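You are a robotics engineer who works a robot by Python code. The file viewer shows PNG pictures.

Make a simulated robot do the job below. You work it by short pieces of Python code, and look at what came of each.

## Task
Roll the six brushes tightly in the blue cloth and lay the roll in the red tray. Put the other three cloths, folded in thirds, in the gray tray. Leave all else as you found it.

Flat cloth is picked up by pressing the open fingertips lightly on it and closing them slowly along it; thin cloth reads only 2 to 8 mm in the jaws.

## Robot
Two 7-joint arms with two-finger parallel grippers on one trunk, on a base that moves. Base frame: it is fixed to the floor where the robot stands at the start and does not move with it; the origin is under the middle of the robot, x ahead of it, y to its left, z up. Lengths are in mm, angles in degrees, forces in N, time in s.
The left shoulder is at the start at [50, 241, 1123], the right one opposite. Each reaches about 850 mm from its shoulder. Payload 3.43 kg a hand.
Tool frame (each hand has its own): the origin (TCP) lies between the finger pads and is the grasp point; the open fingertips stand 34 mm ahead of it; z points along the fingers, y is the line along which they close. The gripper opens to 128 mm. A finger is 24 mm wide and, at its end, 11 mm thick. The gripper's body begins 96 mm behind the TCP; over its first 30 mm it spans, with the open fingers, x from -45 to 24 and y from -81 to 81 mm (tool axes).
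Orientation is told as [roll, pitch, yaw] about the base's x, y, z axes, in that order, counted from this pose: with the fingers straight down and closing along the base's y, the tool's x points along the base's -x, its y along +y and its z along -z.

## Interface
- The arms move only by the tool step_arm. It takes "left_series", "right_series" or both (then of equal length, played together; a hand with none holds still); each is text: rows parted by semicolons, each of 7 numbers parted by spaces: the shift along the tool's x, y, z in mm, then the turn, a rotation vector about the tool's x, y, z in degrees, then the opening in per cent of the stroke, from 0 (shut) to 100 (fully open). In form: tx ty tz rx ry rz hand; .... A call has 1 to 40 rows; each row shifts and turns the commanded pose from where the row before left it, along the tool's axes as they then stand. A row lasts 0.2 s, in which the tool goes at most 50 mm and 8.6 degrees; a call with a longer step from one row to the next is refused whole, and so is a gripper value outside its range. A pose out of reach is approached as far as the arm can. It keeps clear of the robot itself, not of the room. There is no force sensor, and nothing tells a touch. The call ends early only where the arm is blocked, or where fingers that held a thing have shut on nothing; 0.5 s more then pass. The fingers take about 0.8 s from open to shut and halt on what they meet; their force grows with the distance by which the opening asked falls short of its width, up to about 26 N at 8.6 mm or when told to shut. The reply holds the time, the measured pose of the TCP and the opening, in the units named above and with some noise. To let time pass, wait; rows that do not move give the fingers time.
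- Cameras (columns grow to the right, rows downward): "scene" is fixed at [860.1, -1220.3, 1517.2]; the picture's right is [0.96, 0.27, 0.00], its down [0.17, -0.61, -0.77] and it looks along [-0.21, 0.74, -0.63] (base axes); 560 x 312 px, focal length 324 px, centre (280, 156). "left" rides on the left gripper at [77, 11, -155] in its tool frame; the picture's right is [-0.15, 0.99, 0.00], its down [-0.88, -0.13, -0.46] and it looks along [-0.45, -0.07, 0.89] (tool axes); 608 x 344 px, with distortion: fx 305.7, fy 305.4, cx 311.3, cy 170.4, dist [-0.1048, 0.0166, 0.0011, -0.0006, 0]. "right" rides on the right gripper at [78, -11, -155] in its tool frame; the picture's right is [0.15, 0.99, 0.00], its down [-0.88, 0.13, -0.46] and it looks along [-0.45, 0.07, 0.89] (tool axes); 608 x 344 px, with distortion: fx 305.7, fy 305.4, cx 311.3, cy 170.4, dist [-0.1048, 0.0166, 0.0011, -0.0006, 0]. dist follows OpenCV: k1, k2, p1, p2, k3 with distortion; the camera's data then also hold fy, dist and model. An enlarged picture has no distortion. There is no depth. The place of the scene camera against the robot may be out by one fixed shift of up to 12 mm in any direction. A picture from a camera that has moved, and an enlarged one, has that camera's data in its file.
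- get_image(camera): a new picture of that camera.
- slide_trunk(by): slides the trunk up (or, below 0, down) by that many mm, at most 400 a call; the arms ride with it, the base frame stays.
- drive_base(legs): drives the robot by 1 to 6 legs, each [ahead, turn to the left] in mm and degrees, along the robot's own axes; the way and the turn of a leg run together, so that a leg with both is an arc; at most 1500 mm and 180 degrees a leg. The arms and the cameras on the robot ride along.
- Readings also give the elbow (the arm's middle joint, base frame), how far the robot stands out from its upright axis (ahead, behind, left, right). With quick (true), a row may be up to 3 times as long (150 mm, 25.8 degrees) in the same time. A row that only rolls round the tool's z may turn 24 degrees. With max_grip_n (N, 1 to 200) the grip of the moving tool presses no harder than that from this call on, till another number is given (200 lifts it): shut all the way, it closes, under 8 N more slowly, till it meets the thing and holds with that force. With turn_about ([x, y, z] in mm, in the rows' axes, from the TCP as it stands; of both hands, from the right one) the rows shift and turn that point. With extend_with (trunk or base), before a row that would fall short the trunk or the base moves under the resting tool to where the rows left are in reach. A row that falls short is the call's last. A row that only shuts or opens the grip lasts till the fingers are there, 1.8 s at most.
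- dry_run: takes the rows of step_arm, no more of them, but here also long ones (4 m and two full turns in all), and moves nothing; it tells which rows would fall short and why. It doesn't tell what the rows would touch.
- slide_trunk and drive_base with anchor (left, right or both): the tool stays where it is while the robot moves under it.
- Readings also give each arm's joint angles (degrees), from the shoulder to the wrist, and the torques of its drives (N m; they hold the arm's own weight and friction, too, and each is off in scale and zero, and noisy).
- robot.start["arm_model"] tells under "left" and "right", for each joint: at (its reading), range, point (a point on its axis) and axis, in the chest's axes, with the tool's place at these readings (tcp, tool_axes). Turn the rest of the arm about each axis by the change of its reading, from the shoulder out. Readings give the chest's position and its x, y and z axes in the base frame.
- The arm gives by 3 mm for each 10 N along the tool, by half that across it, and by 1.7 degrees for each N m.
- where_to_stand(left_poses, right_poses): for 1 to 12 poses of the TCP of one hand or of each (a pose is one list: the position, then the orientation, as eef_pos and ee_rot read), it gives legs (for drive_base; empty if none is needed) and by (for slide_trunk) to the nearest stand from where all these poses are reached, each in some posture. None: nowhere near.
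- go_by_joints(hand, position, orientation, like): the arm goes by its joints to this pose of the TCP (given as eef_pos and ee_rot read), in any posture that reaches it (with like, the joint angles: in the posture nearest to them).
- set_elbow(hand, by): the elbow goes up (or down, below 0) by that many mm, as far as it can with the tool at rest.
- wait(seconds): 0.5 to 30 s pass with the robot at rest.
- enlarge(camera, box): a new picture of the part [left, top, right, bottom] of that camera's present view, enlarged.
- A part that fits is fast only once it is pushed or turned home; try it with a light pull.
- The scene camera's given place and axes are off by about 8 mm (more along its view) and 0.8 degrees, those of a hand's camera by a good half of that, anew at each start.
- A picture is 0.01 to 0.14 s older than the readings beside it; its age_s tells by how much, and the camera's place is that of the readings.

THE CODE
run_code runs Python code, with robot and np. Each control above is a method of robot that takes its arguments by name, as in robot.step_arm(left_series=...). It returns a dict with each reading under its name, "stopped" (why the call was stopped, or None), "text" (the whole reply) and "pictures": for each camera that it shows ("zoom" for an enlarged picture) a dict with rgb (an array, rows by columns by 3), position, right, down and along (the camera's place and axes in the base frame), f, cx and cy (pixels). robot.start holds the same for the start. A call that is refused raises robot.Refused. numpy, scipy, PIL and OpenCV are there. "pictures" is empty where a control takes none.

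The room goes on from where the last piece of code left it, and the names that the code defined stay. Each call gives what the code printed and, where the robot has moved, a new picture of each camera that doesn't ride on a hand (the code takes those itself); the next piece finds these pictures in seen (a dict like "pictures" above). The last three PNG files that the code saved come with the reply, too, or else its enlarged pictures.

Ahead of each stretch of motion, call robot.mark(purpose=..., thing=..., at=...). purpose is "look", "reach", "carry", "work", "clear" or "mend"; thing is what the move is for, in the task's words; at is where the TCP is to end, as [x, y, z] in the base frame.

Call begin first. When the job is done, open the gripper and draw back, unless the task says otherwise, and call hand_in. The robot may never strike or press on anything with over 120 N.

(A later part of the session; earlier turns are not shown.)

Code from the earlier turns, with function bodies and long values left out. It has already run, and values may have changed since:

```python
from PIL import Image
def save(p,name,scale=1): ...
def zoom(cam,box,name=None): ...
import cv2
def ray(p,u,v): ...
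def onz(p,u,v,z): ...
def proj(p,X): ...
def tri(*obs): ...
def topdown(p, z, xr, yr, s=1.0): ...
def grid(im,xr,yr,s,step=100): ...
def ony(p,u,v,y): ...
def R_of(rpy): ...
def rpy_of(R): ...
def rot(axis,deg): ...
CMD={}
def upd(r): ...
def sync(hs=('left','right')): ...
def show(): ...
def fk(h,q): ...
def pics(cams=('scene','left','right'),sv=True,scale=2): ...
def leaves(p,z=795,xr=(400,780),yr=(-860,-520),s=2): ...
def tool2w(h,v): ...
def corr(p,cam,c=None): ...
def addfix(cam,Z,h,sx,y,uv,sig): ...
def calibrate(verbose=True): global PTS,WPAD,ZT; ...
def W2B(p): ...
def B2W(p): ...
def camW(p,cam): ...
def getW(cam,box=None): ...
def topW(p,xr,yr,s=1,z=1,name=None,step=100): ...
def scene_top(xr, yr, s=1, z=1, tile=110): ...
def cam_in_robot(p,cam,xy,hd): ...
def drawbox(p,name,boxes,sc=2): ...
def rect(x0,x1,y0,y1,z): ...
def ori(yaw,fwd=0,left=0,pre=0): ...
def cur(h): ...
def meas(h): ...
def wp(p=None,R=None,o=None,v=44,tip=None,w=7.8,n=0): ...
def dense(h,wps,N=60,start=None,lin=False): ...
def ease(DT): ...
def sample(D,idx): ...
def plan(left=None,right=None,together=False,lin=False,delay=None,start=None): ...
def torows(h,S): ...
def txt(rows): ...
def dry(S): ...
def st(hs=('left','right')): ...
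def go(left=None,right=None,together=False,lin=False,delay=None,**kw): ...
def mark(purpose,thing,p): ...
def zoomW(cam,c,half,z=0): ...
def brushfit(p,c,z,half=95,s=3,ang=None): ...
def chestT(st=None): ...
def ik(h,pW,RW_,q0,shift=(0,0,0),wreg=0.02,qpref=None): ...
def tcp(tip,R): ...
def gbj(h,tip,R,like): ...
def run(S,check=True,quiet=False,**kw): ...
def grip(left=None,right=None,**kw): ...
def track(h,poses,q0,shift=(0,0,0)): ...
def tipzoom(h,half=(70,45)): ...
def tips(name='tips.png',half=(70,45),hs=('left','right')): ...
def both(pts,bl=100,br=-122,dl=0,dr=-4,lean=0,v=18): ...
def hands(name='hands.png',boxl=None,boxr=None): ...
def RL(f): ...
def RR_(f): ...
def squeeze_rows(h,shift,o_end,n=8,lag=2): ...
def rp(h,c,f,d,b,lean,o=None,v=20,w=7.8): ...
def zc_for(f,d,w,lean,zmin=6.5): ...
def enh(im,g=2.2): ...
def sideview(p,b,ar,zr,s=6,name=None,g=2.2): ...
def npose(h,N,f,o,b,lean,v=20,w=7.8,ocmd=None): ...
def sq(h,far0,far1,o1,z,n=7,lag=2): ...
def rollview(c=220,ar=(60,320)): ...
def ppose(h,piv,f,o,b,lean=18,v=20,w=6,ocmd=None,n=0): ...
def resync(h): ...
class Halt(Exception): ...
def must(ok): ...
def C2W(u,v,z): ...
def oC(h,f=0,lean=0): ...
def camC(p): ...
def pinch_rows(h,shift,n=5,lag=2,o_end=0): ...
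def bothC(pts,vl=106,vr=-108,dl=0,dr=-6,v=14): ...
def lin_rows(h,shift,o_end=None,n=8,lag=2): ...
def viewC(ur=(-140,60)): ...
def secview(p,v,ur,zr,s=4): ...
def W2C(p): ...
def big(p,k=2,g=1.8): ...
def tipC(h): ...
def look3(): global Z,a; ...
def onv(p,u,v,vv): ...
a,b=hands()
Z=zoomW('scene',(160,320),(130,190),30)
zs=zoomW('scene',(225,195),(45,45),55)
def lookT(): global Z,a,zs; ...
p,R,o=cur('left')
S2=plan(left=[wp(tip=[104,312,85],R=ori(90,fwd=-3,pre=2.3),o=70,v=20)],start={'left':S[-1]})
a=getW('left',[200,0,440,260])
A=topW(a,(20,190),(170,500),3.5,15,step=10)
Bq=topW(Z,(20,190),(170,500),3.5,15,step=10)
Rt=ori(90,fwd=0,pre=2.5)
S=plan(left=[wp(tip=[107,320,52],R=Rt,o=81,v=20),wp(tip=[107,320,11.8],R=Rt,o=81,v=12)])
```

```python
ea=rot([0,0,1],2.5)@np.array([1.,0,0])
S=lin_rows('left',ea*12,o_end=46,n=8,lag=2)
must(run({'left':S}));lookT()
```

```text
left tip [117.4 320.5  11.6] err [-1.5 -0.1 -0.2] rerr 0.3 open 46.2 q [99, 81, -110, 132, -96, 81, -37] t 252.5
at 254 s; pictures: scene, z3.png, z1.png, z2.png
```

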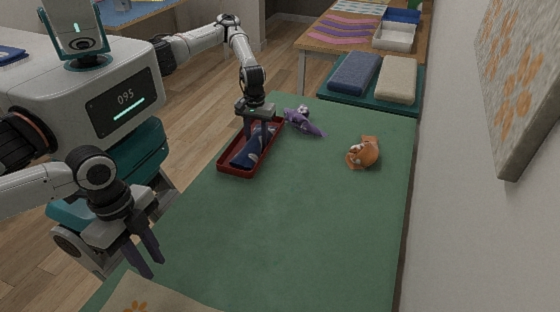

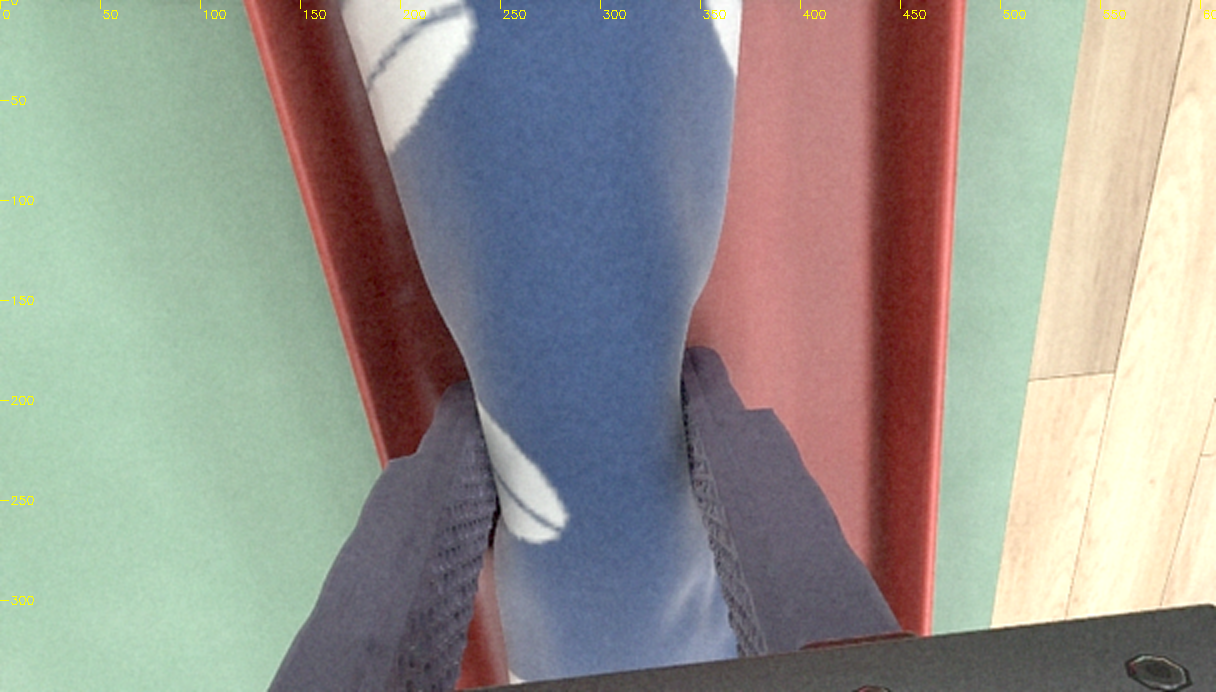

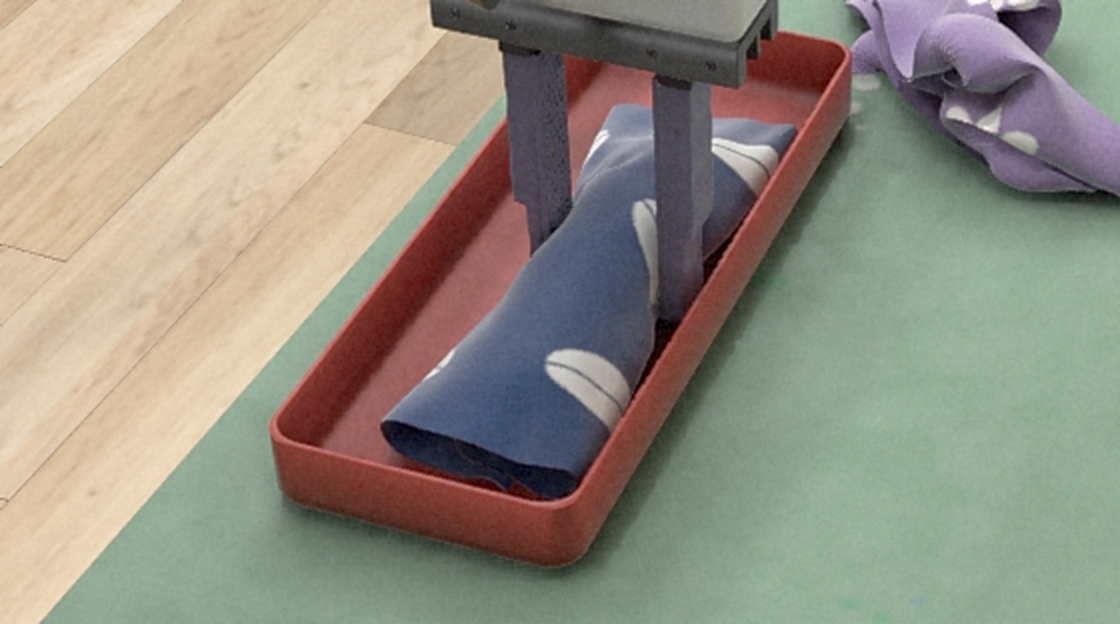

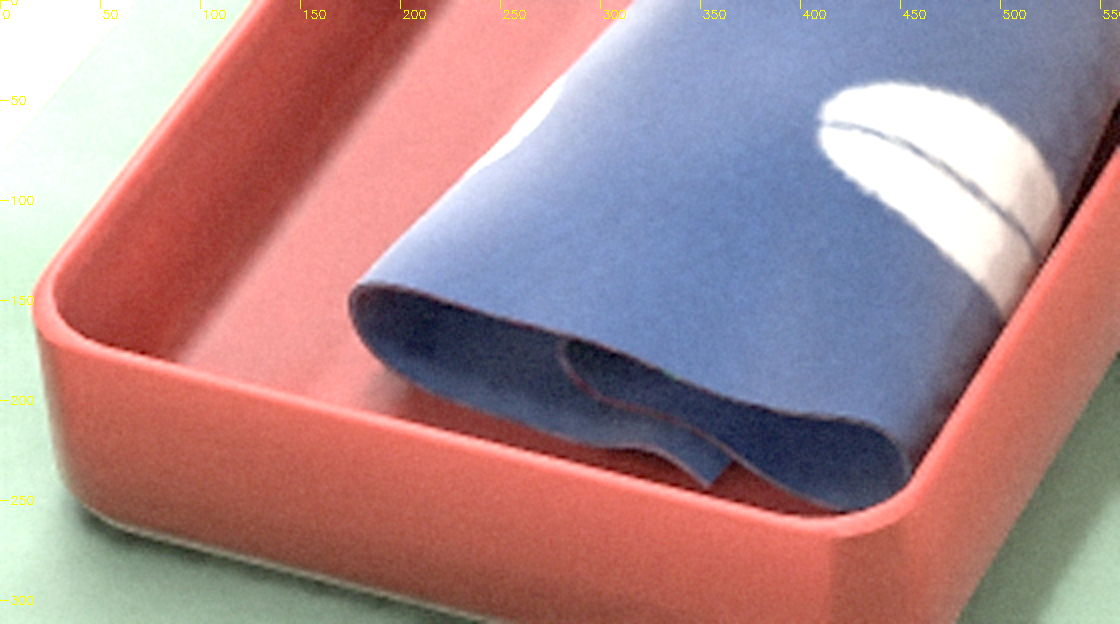

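```python
p,R,o=cur('left')
S=[(p,R,o_) for o_ in (42,38,34,30,26,22,0,0)]
must(run({'left':S},check=False));lookT()
```

```text
left tip [118.  320.4  13.6] err [-1.1 -0.2  1.8] rerr 0.2 open 29.9 q [99, 81, -109, 132, -96, 81, -37] t 256.5
at 257 s; pictures: scene, z3.png, z1.png, z2.png
```

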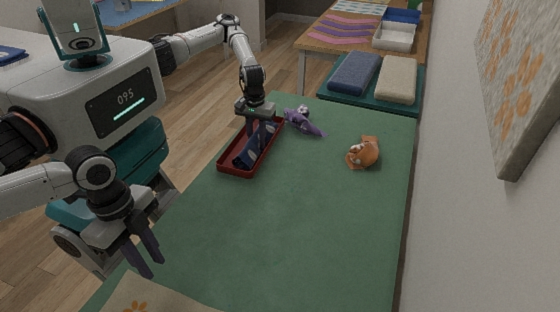

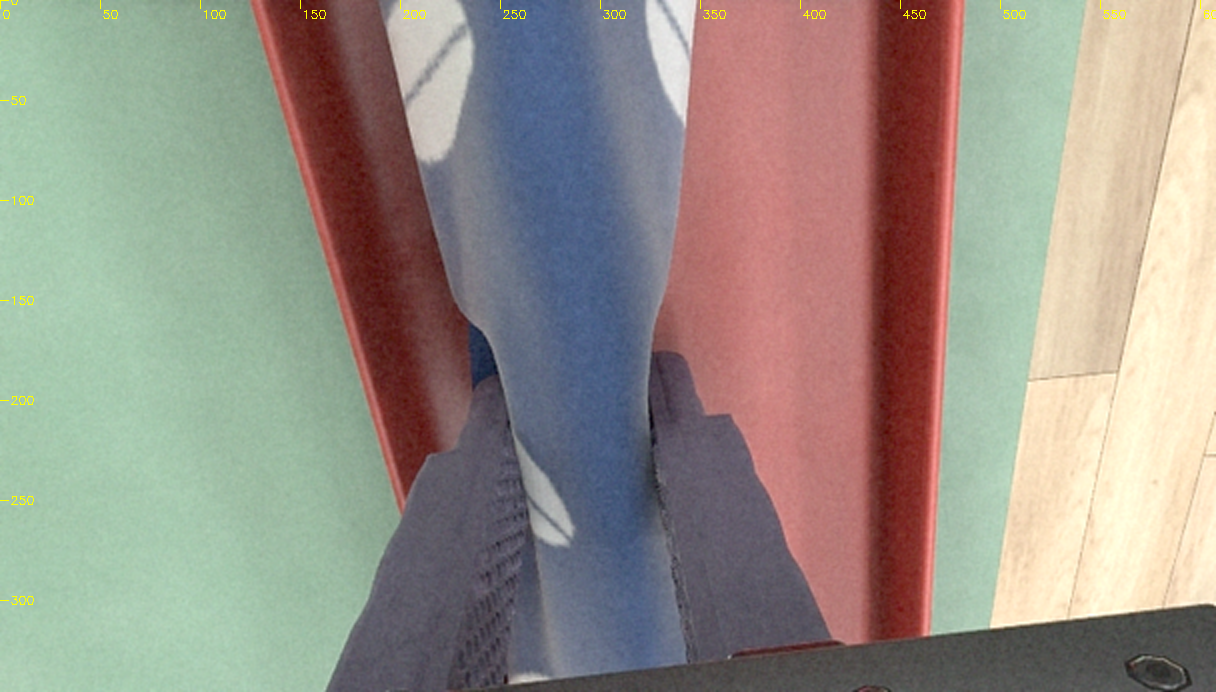

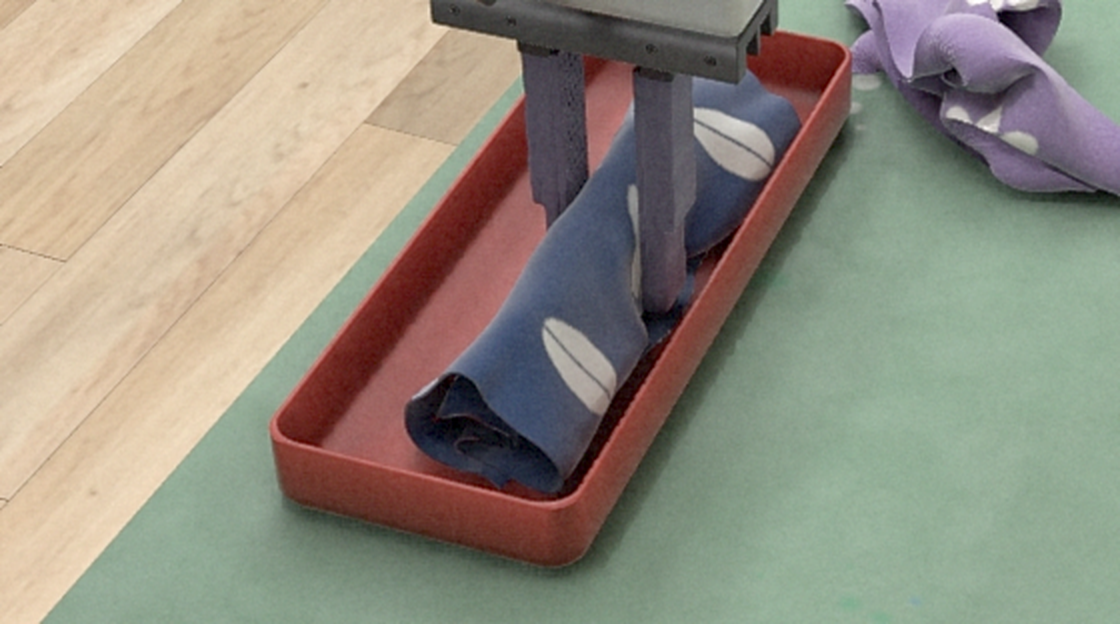

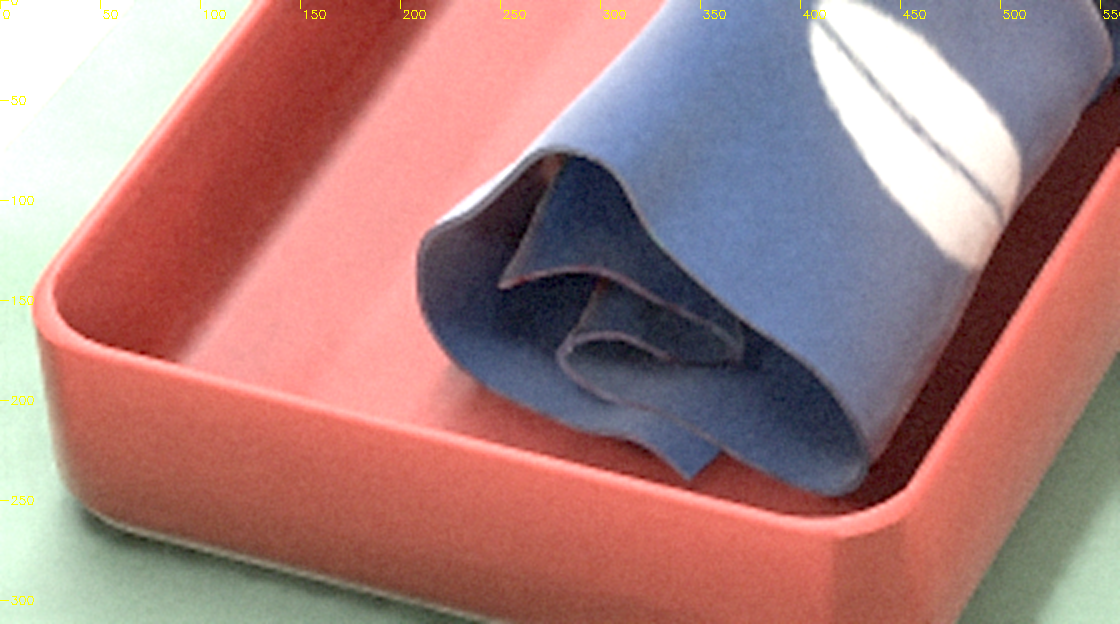

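```python
mark('mend','roll of brushes in the blue cloth',tcp([116,320,75],Rt))
must(go(left=[wp(tip=[116,320,30],R=Rt,o=0,v=6),wp(tip=[114,320,62],R=Rt,o=0,v=12)]))
a=getW('left',[170,0,470,250]);Image.fromarray(big(a,2,1.6)).save('z3.png')
Z=zoomW('scene',(110,320),(90,190),40);Image.fromarray(enh(Z['rgb'],1.5)).resize((1120,624),Image.LANCZOS).save('z1.png')
zs=zoomW('scene',(115,200),(50,45),55);Image.fromarray(big(zs,2,2.4)).save('z2.png')
```

```text
left tip [112.8 319.9  61.3] err [-1.  -0.3 -0.7] rerr 0.5 open 19.4 q [103, 82, -103, 133, -89, 89, -37] t 258.6
at 259 s; pictures: scene, z3.png, z1.png, z2.png
```

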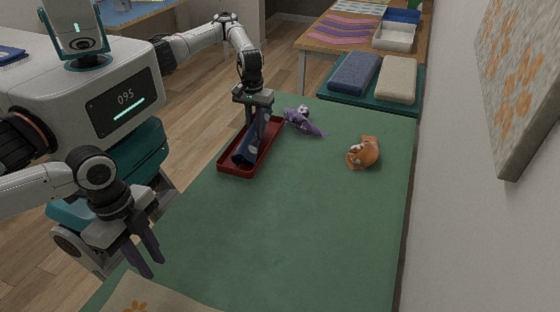

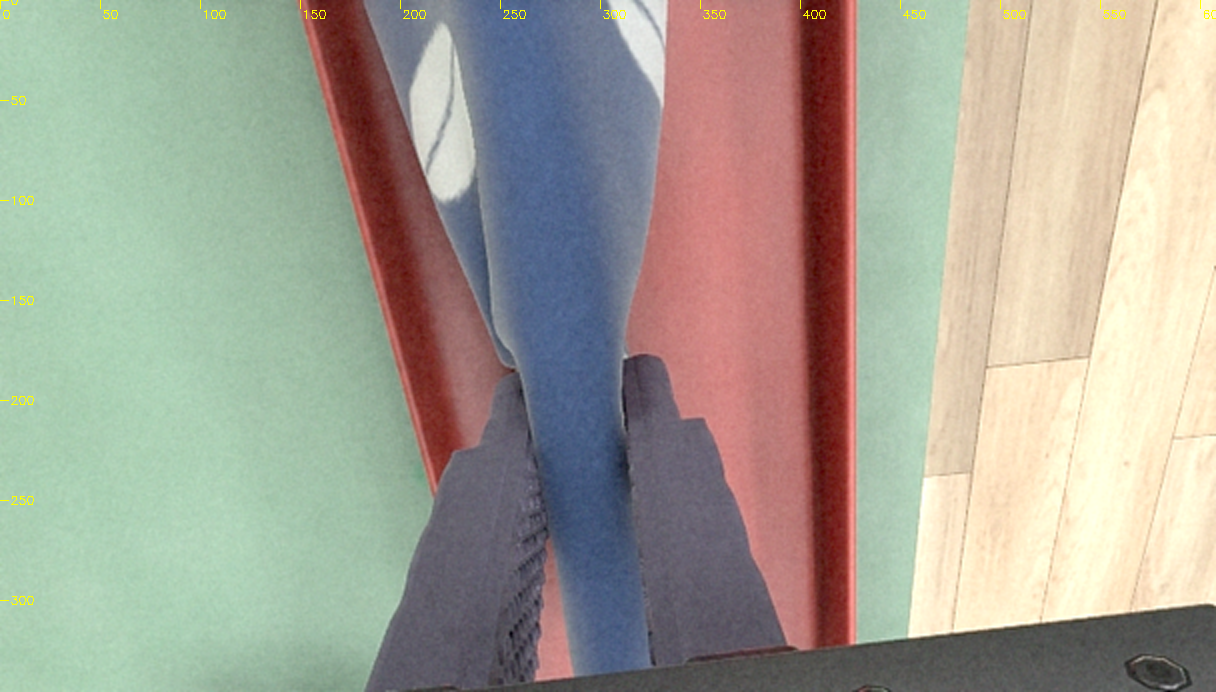

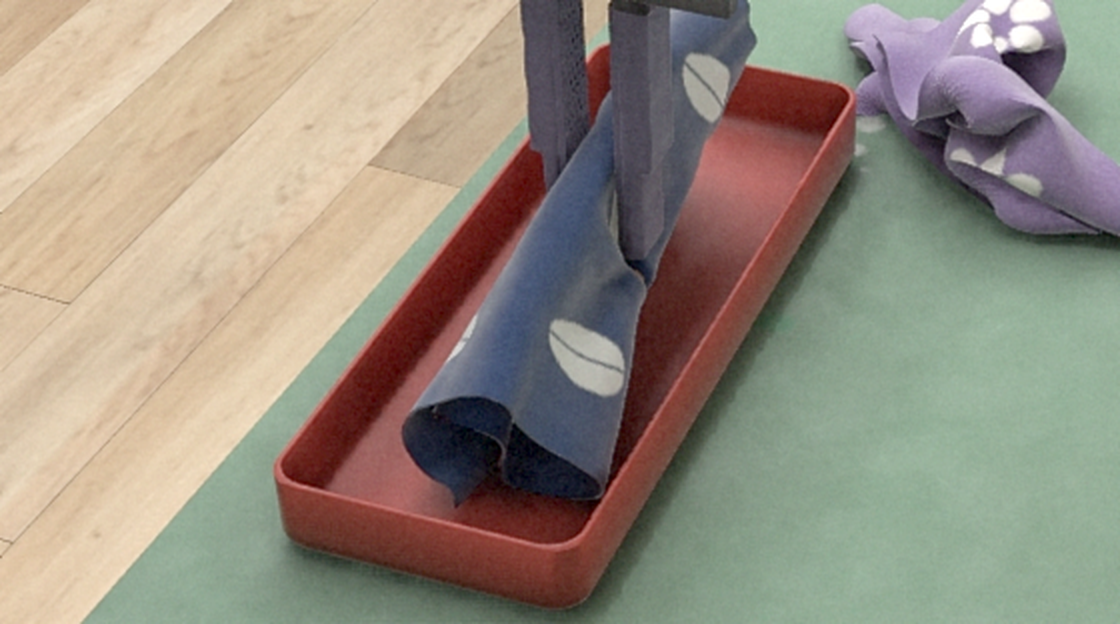

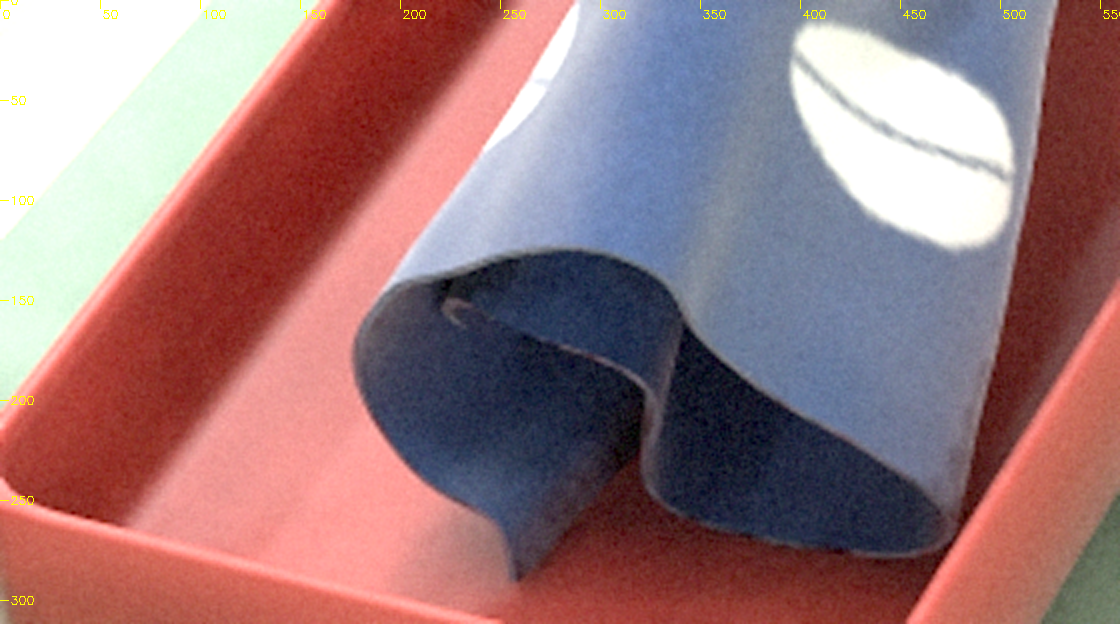

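```python
Z=zoomW('scene',(115,320),(70,170),75);Image.fromarray(big(Z,2,1.8)).save('z1.png')
def planeview(p,a0,br,zr,s=4,g=1.8,name=None):
    Bs=np.arange(br[0],br[1],1/s);Zs=np.arange(zr[1],zr[0],-1/s);B_,Zz=np.meshgrid(Bs,Zs)
    uv=proj(p,np.stack([np.full(B_.size,a0),B_.ravel(),Zz.ravel()],1)).astype(np.float32)
    im=enh(cv2.remap(np.asarray(p['rgb']).astype(np.uint8),uv[:,0].reshape(B_.shape),uv[:,1].reshape(B_.shape),cv2.INTER_CUBIC),g)
    for b_ in range(int(np.ceil(br[0]/20))*20,int(br[1]),20):
        u=int((b_-br[0])*s);cv2.line(im,(u,0),(u,im.shape[0]),(200,200,0),1);cv2.putText(im,str(b_),(u+1,10),0,0.35,(255,0,0),1)
    for z_ in range(int(np.ceil(zr[0]/20))*20,int(zr[1]),20):
        v=int((zr[1]-z_)*s);cv2.line(im,(0,v),(im.shape[1],v),(200,200,0),1);cv2.putText(im,str(z_),(1,v-1),0,0.35,(255,0,0),1)
    if name: Image.fromarray(im).save(name)
    return im
planeview(Z,115,(160,480),(-20,160),name='z2.png');hands();print(Z['position'])
```

```text
[ 521.94398422 -500.98726644  721.25122595]
at 259 s; pictures: z1.png, z2.png, hands.png
```

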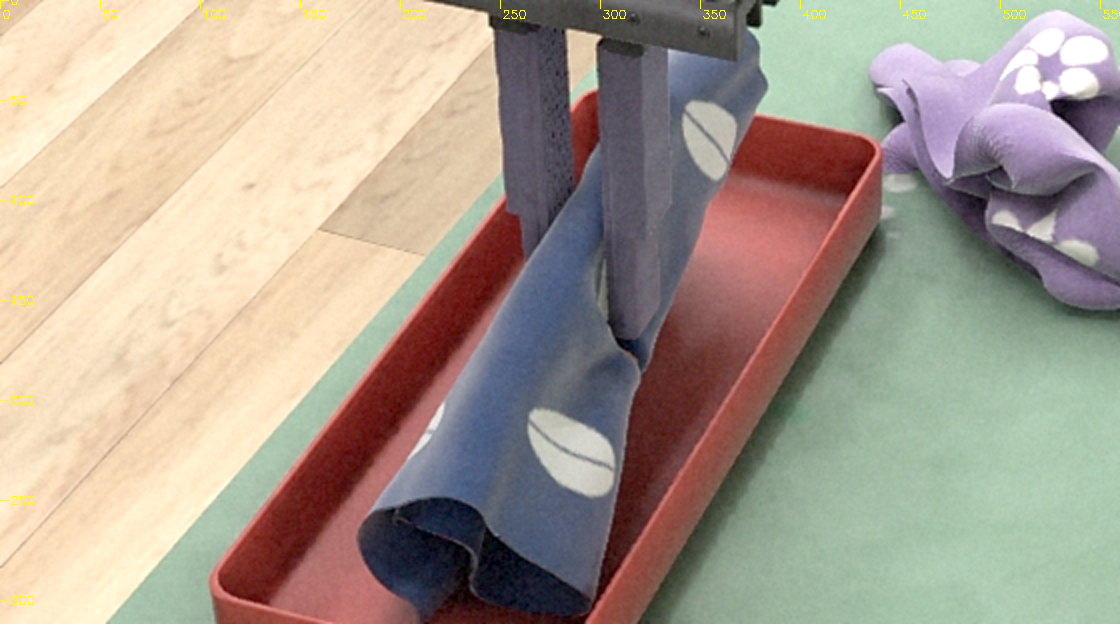

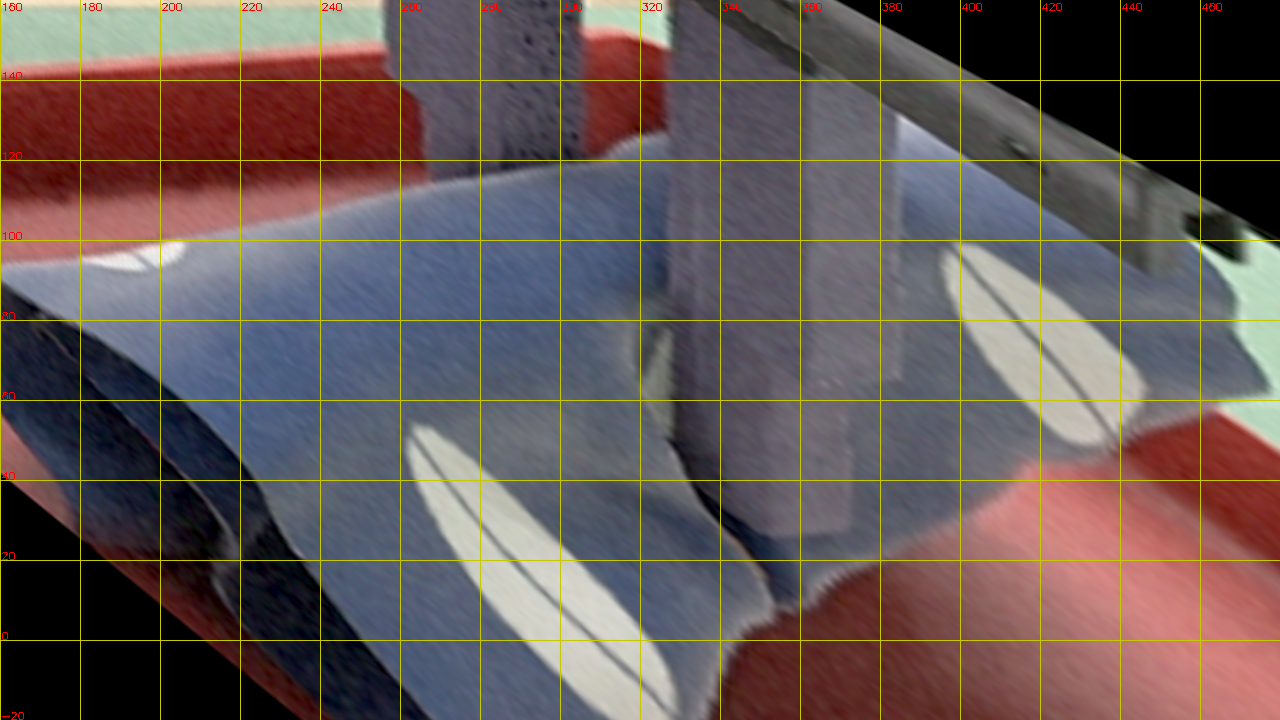

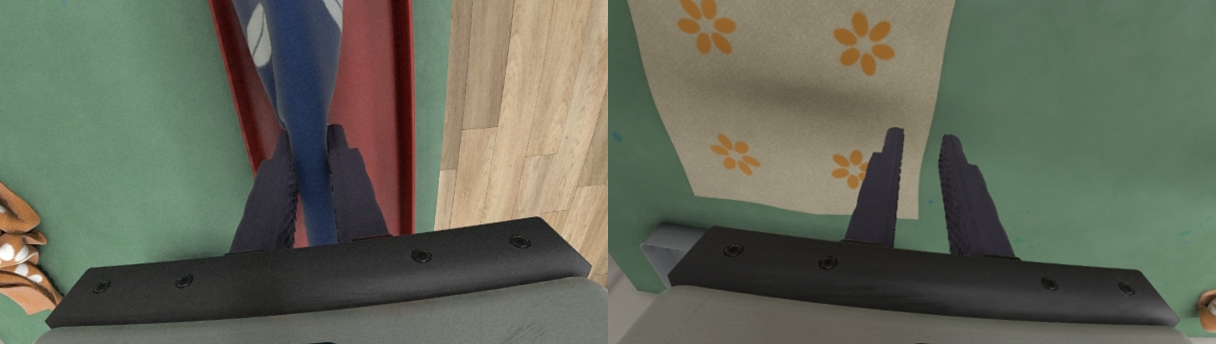

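```python
Rv=ori(90,left=-8,pre=2.5)
mark('mend','roll of brushes in the blue cloth',tcp([258,0,24],Rv))
must(go(left=[wp(tip=[122,318,105],R=Rv,o=0,v=12,w=2.5)]))
Z=zoomW('scene',(115,320),(80,180),85);Image.fromarray(big(Z,2,1.8)).save('z1.png');_=hands()
```

```text
left tip [121.5 317.6 105.1] err [-0.3 -0.6  0.1] rerr 0.4 open 19.4 q [107, 86, -98, 128, -78, 91, -44] t 260.4
at 261 s; pictures: scene, z1.png, hands.png
```

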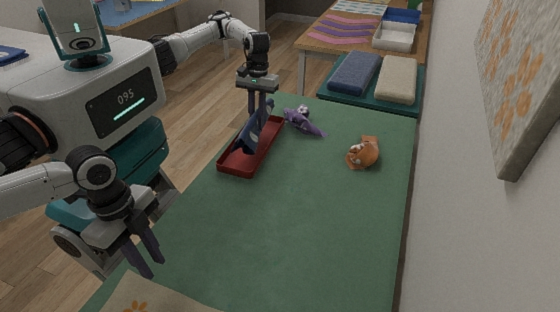

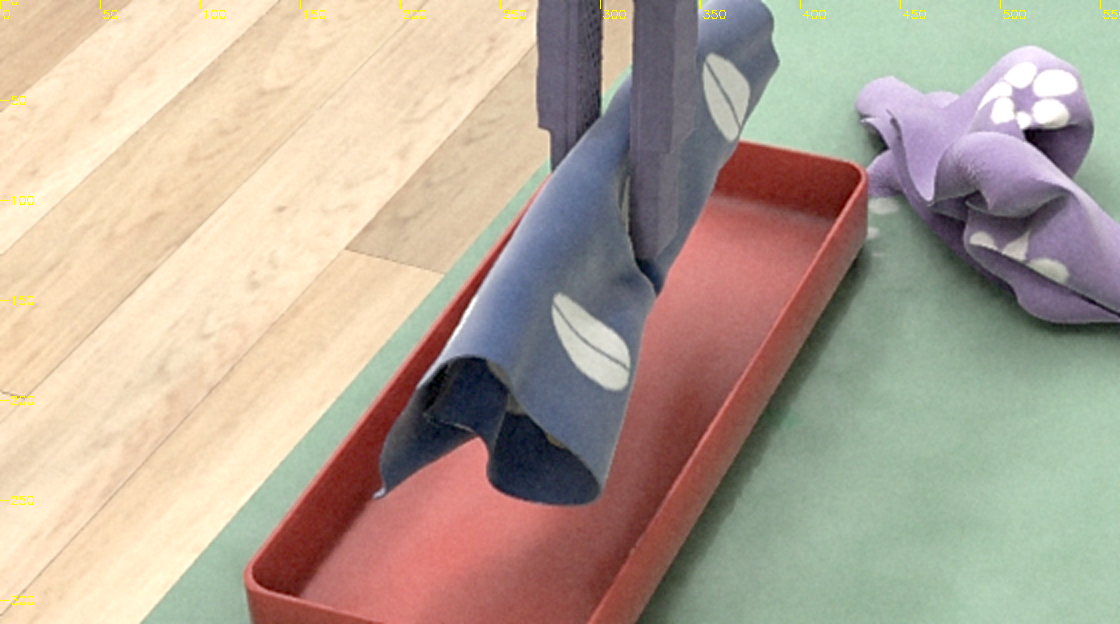

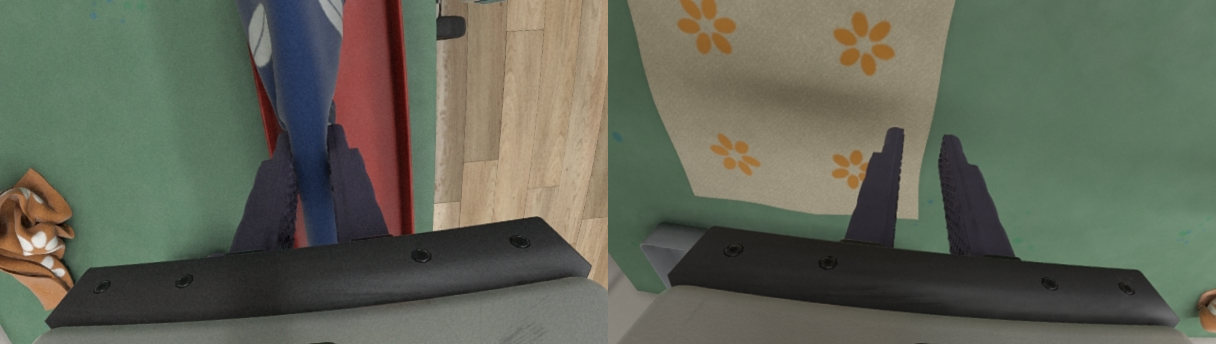

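```python
Rv2=ori(90,left=-8,pre=0)
S=plan(left=[wp(tip=[195,225,106],R=Rv2,o=0,v=26),wp(tip=[208,40,88],R=Rv2,o=0,v=30),wp(tip=[232,2,56],R=ori(90,left=-6),o=0,v=16),wp(tip=[255,0,22],R=ori(90,left=-2),o=0,v=10)])
print(len(S['left']))
must(run(S))
def lookM(c=(250,0),z=15):
    global a,Z,b
    a,b=hands()
    Z=zoomW('scene',c,(110,160),z);Image.fromarray(enh(Z['rgb'],1.4)).resize((1120,624),Image.LANCZOS).save('z1.png')
lookM()
```

```text
20
left tip [255.2  -1.7  27. ] err [-0.1 -1.4  5. ] rerr 0.6 open 19.4 q [98, 13, -106, 88, -81, 74, -16] t 265.4
at 266 s; pictures: scene, hands.png, z1.png
```

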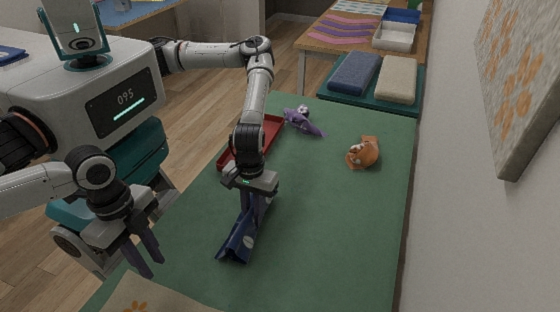

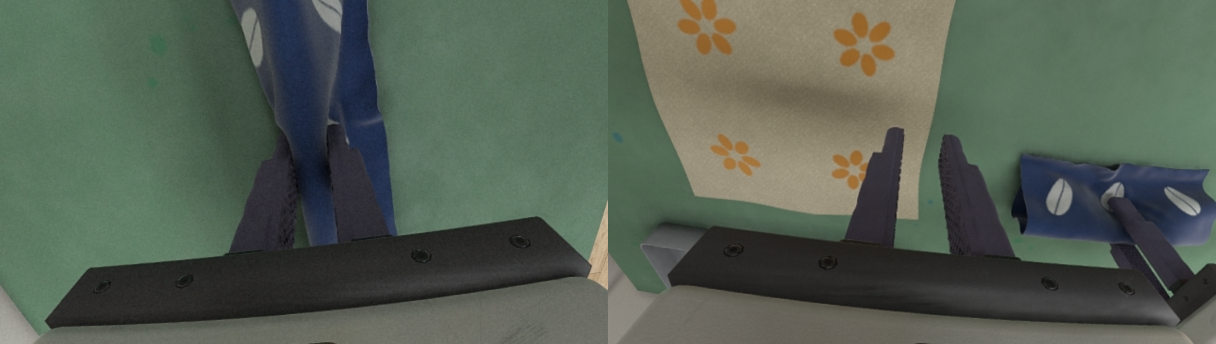

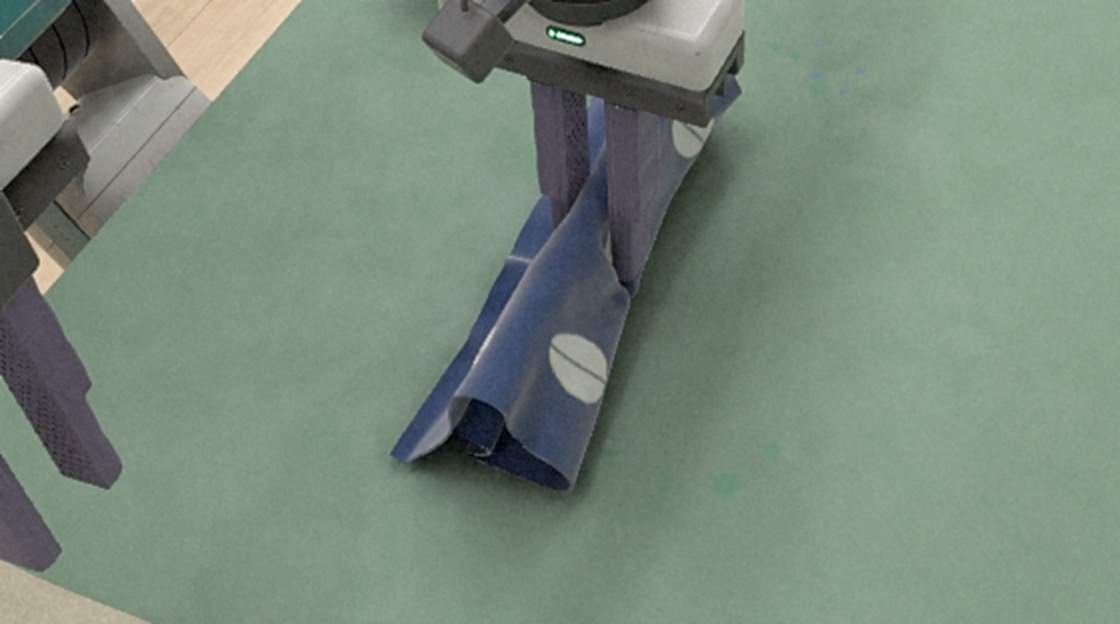

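```python
p,R,o=cur('left')
mark('clear','roll of brushes in the blue cloth',tcp([215,100,85],ori(90)))
S=[(p+np.array([0,0,4.0]),R,0)]+[(p+np.array([0,0,4.0]),R,o_) for o_ in [21,25,29,34,40,48,58,68]]
S2=plan(left=[wp(tip=[254,6,66],R=ori(90),o=68,v=22),wp(tip=[215,100,85],R=ori(90),o=30,v=34)],start={'left':S[-1]})
must(run({'left':S+[S[-1]]+S2['left']}));lookM()
A=topW(a,(160,330),(-150,150),3.5,8,step=10);Bq=topW(Z,(160,330),(-150,150),3.5,8,step=10);Image.fromarray(enh(np.vstack([A,Bq]),1.5)).save('top.png')
```

```text
left tip [213.9  99.9  83.9] err [-1.3 -0.2 -1.1] rerr 0.4 open 30.2 q [107, 31, -106, 108, -78, 80, -16] t 280.0
at 280 s; pictures: scene, hands.png, z1.png, top.png
```

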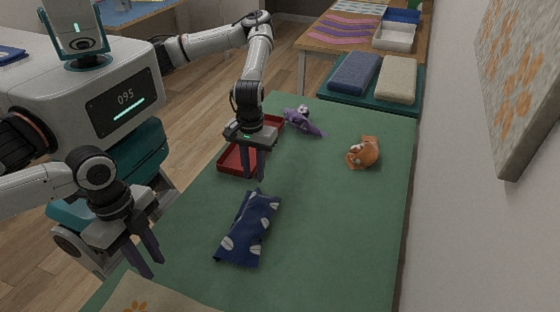

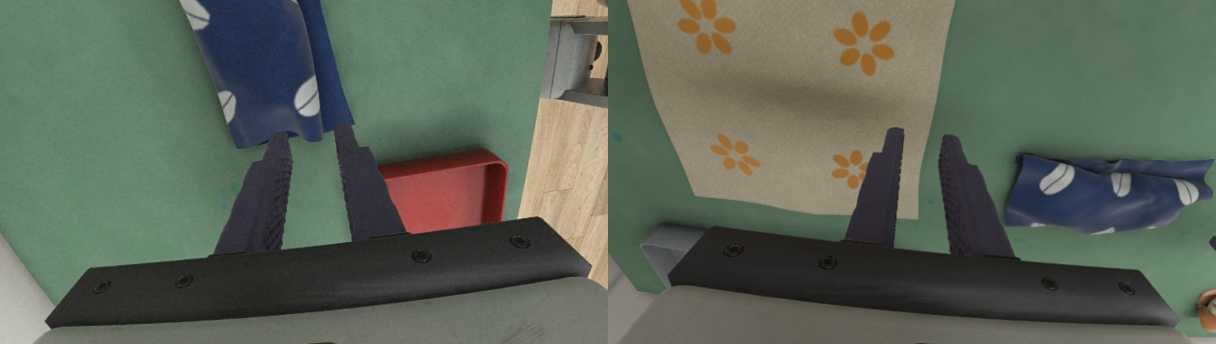

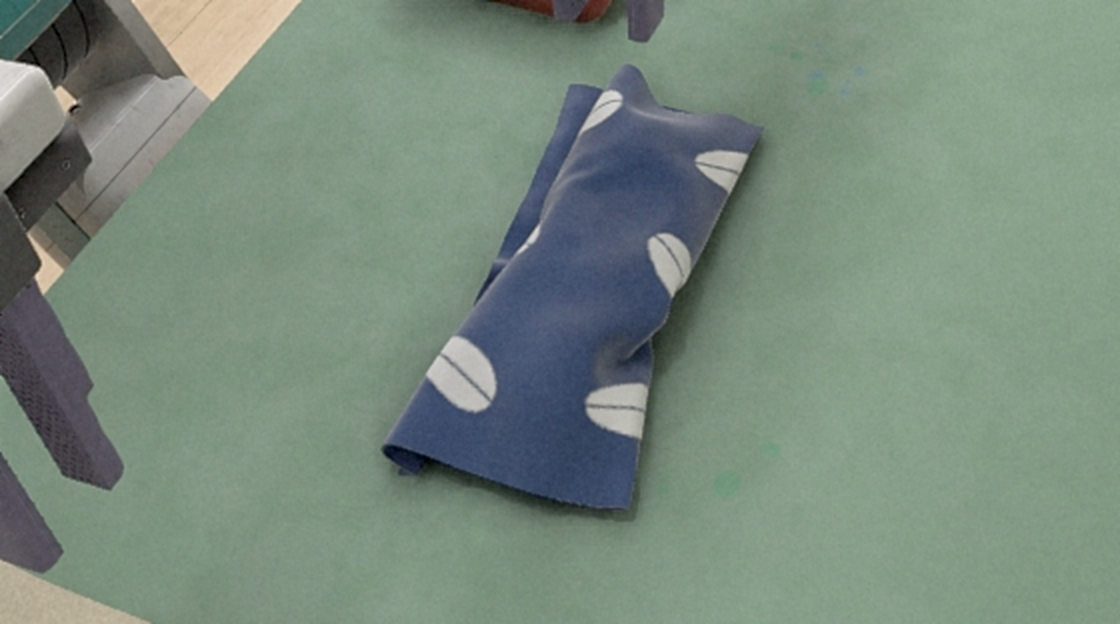

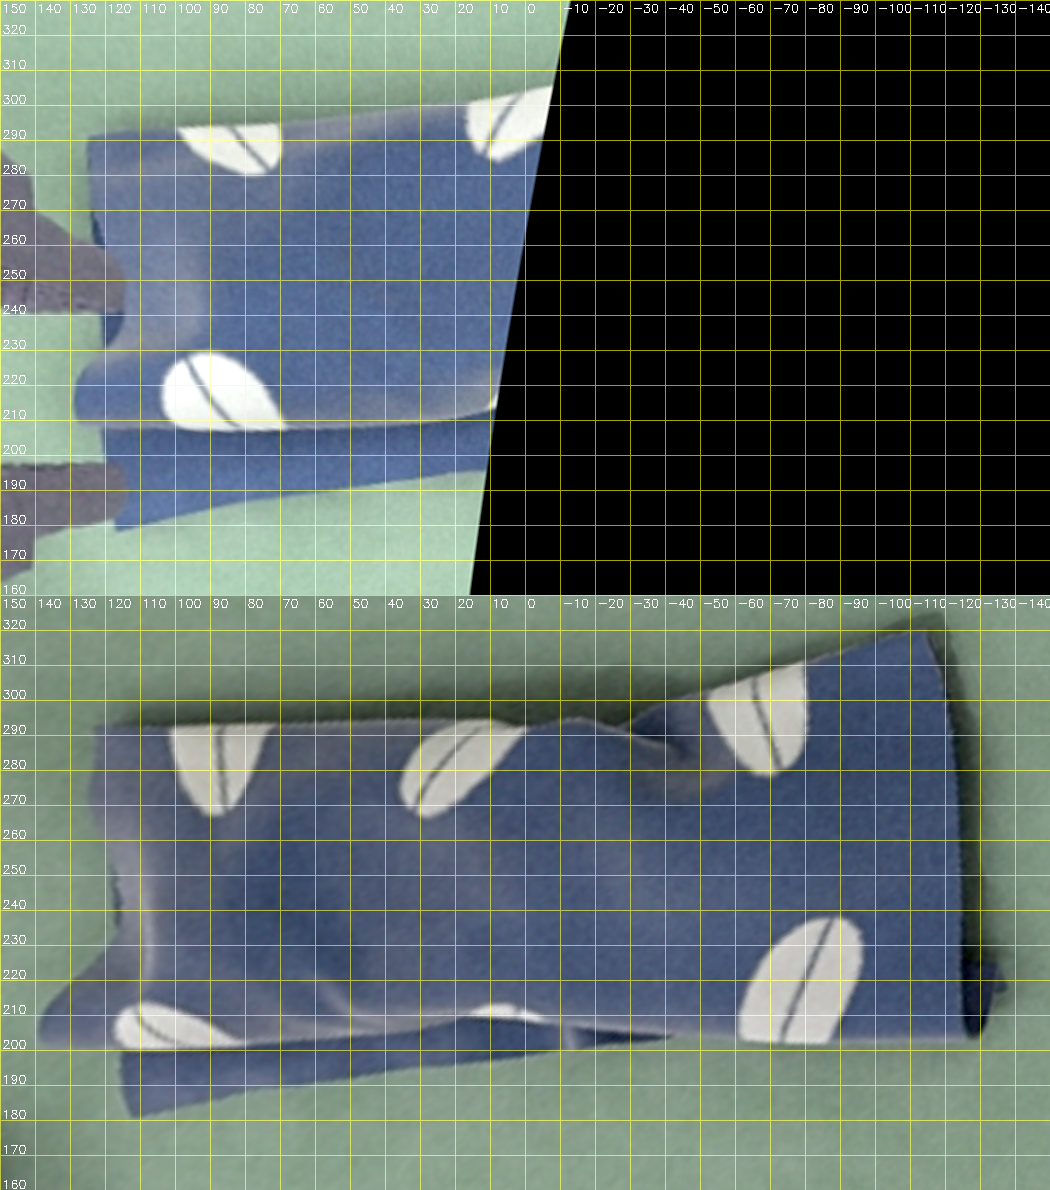

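```python
R9=ori(90,pre=6)
e9=rot([0,0,1],6)@np.array([1.,0,0])
zr=zoomW('right',(205,0),(35,50),8);Image.fromarray(big(zr,2,1.8)).save('z2.png')
mark('mend','free edge of the blue cloth',tcp([191,4,1.2],R9))
must(go(left=[wp(tip=[188,10,36],R=R9,o=22,v=36),wp(tip=[190.5,5,14],R=R9,o=22,v=14)]))
a=getW('left',[200,20,440,220]);Image.fromarray(big(a,2,1.8)).save('z1.png');topW(a,(160,270),(-60,70),6,4.5,name='top.png',step=10);
```

```text
left tip [190.    4.8  11.9] err [-0.5 -0.4 -2.1] rerr 0.3 open 22.2 q [100, 13, -109, 102, -84, 72, 2] t 281.5
at 282 s; pictures: scene, z2.png, z1.png, top.png
```

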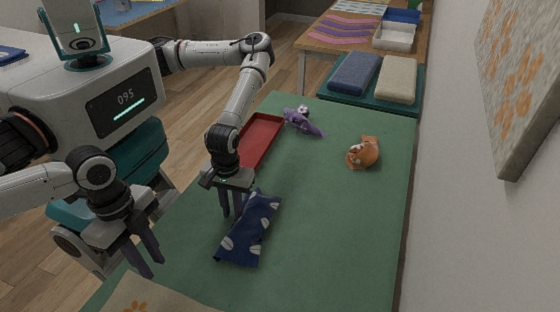

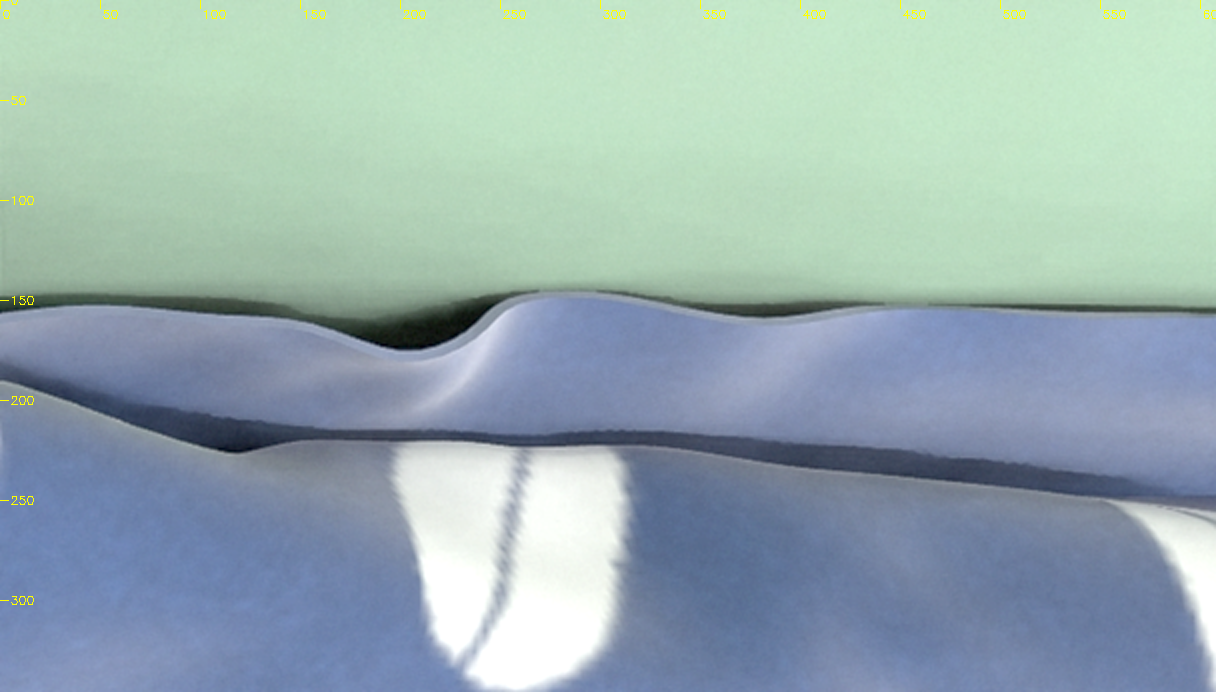

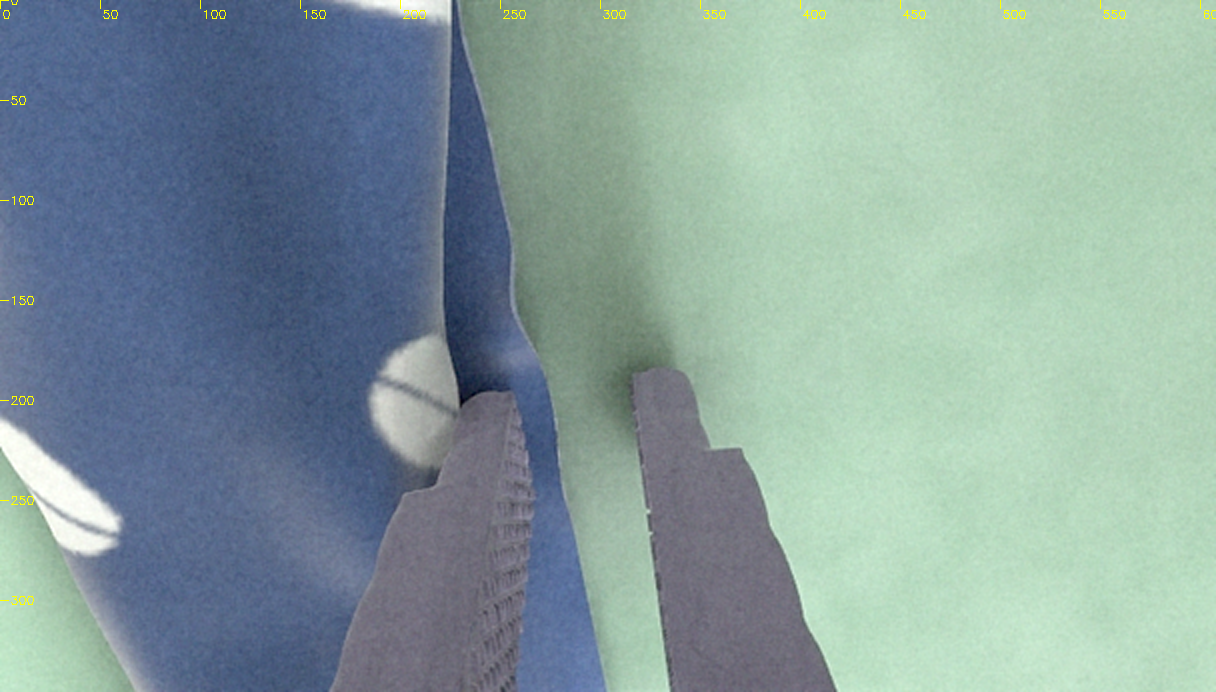

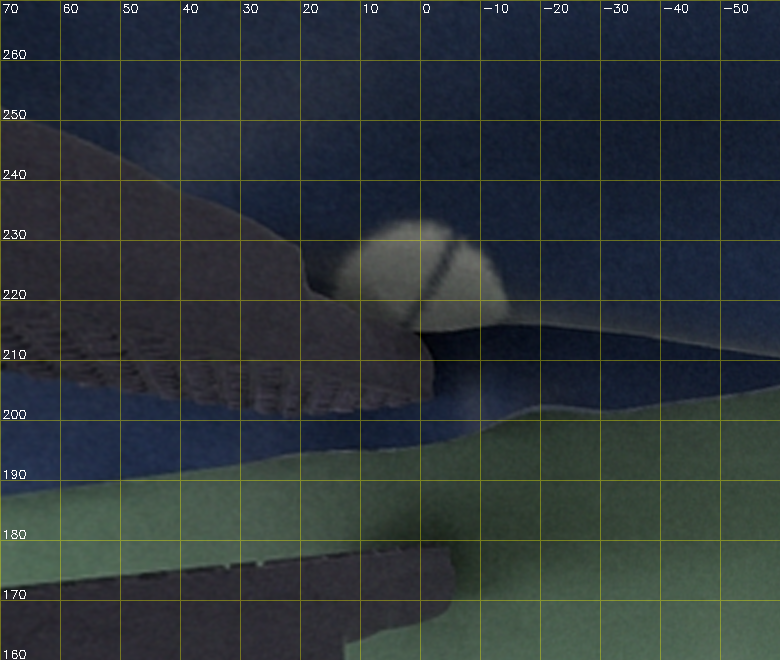

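```python
t0=np.array([191,5,1.6]); t1=t0-e9*24
must(go(left=[wp(tip=t0,R=R9,o=22,v=6),wp(tip=t1,R=R9,o=22,v=6),wp(tip=t1+[0,0,9]+e9*4,R=R9,o=26,v=7),wp(tip=t1+[0,0,10]+e9*16,R=R9,o=26,v=9)],lin=True))
a=getW('left',[200,20,440,220]);Image.fromarray(big(a,2,1.8)).save('z1.png');topW(a,(140,250),(-60,70),6,4.5,name='top.png',step=10)
Z=zoomW('scene',(250,0),(110,160),10);Image.fromarray(enh(Z['rgb'],1.4)).resize((1120,624),Image.LANCZOS).save('z2.png')
```

```text
left tip [181.6   4.1  10.3] err [-1.5 -0.1 -1.3] rerr 0.1 open 25.6 q [100, 14, -109, 104, -85, 72, 4] t 283.8
at 284 s; pictures: scene, z1.png, top.png, z2.png
```

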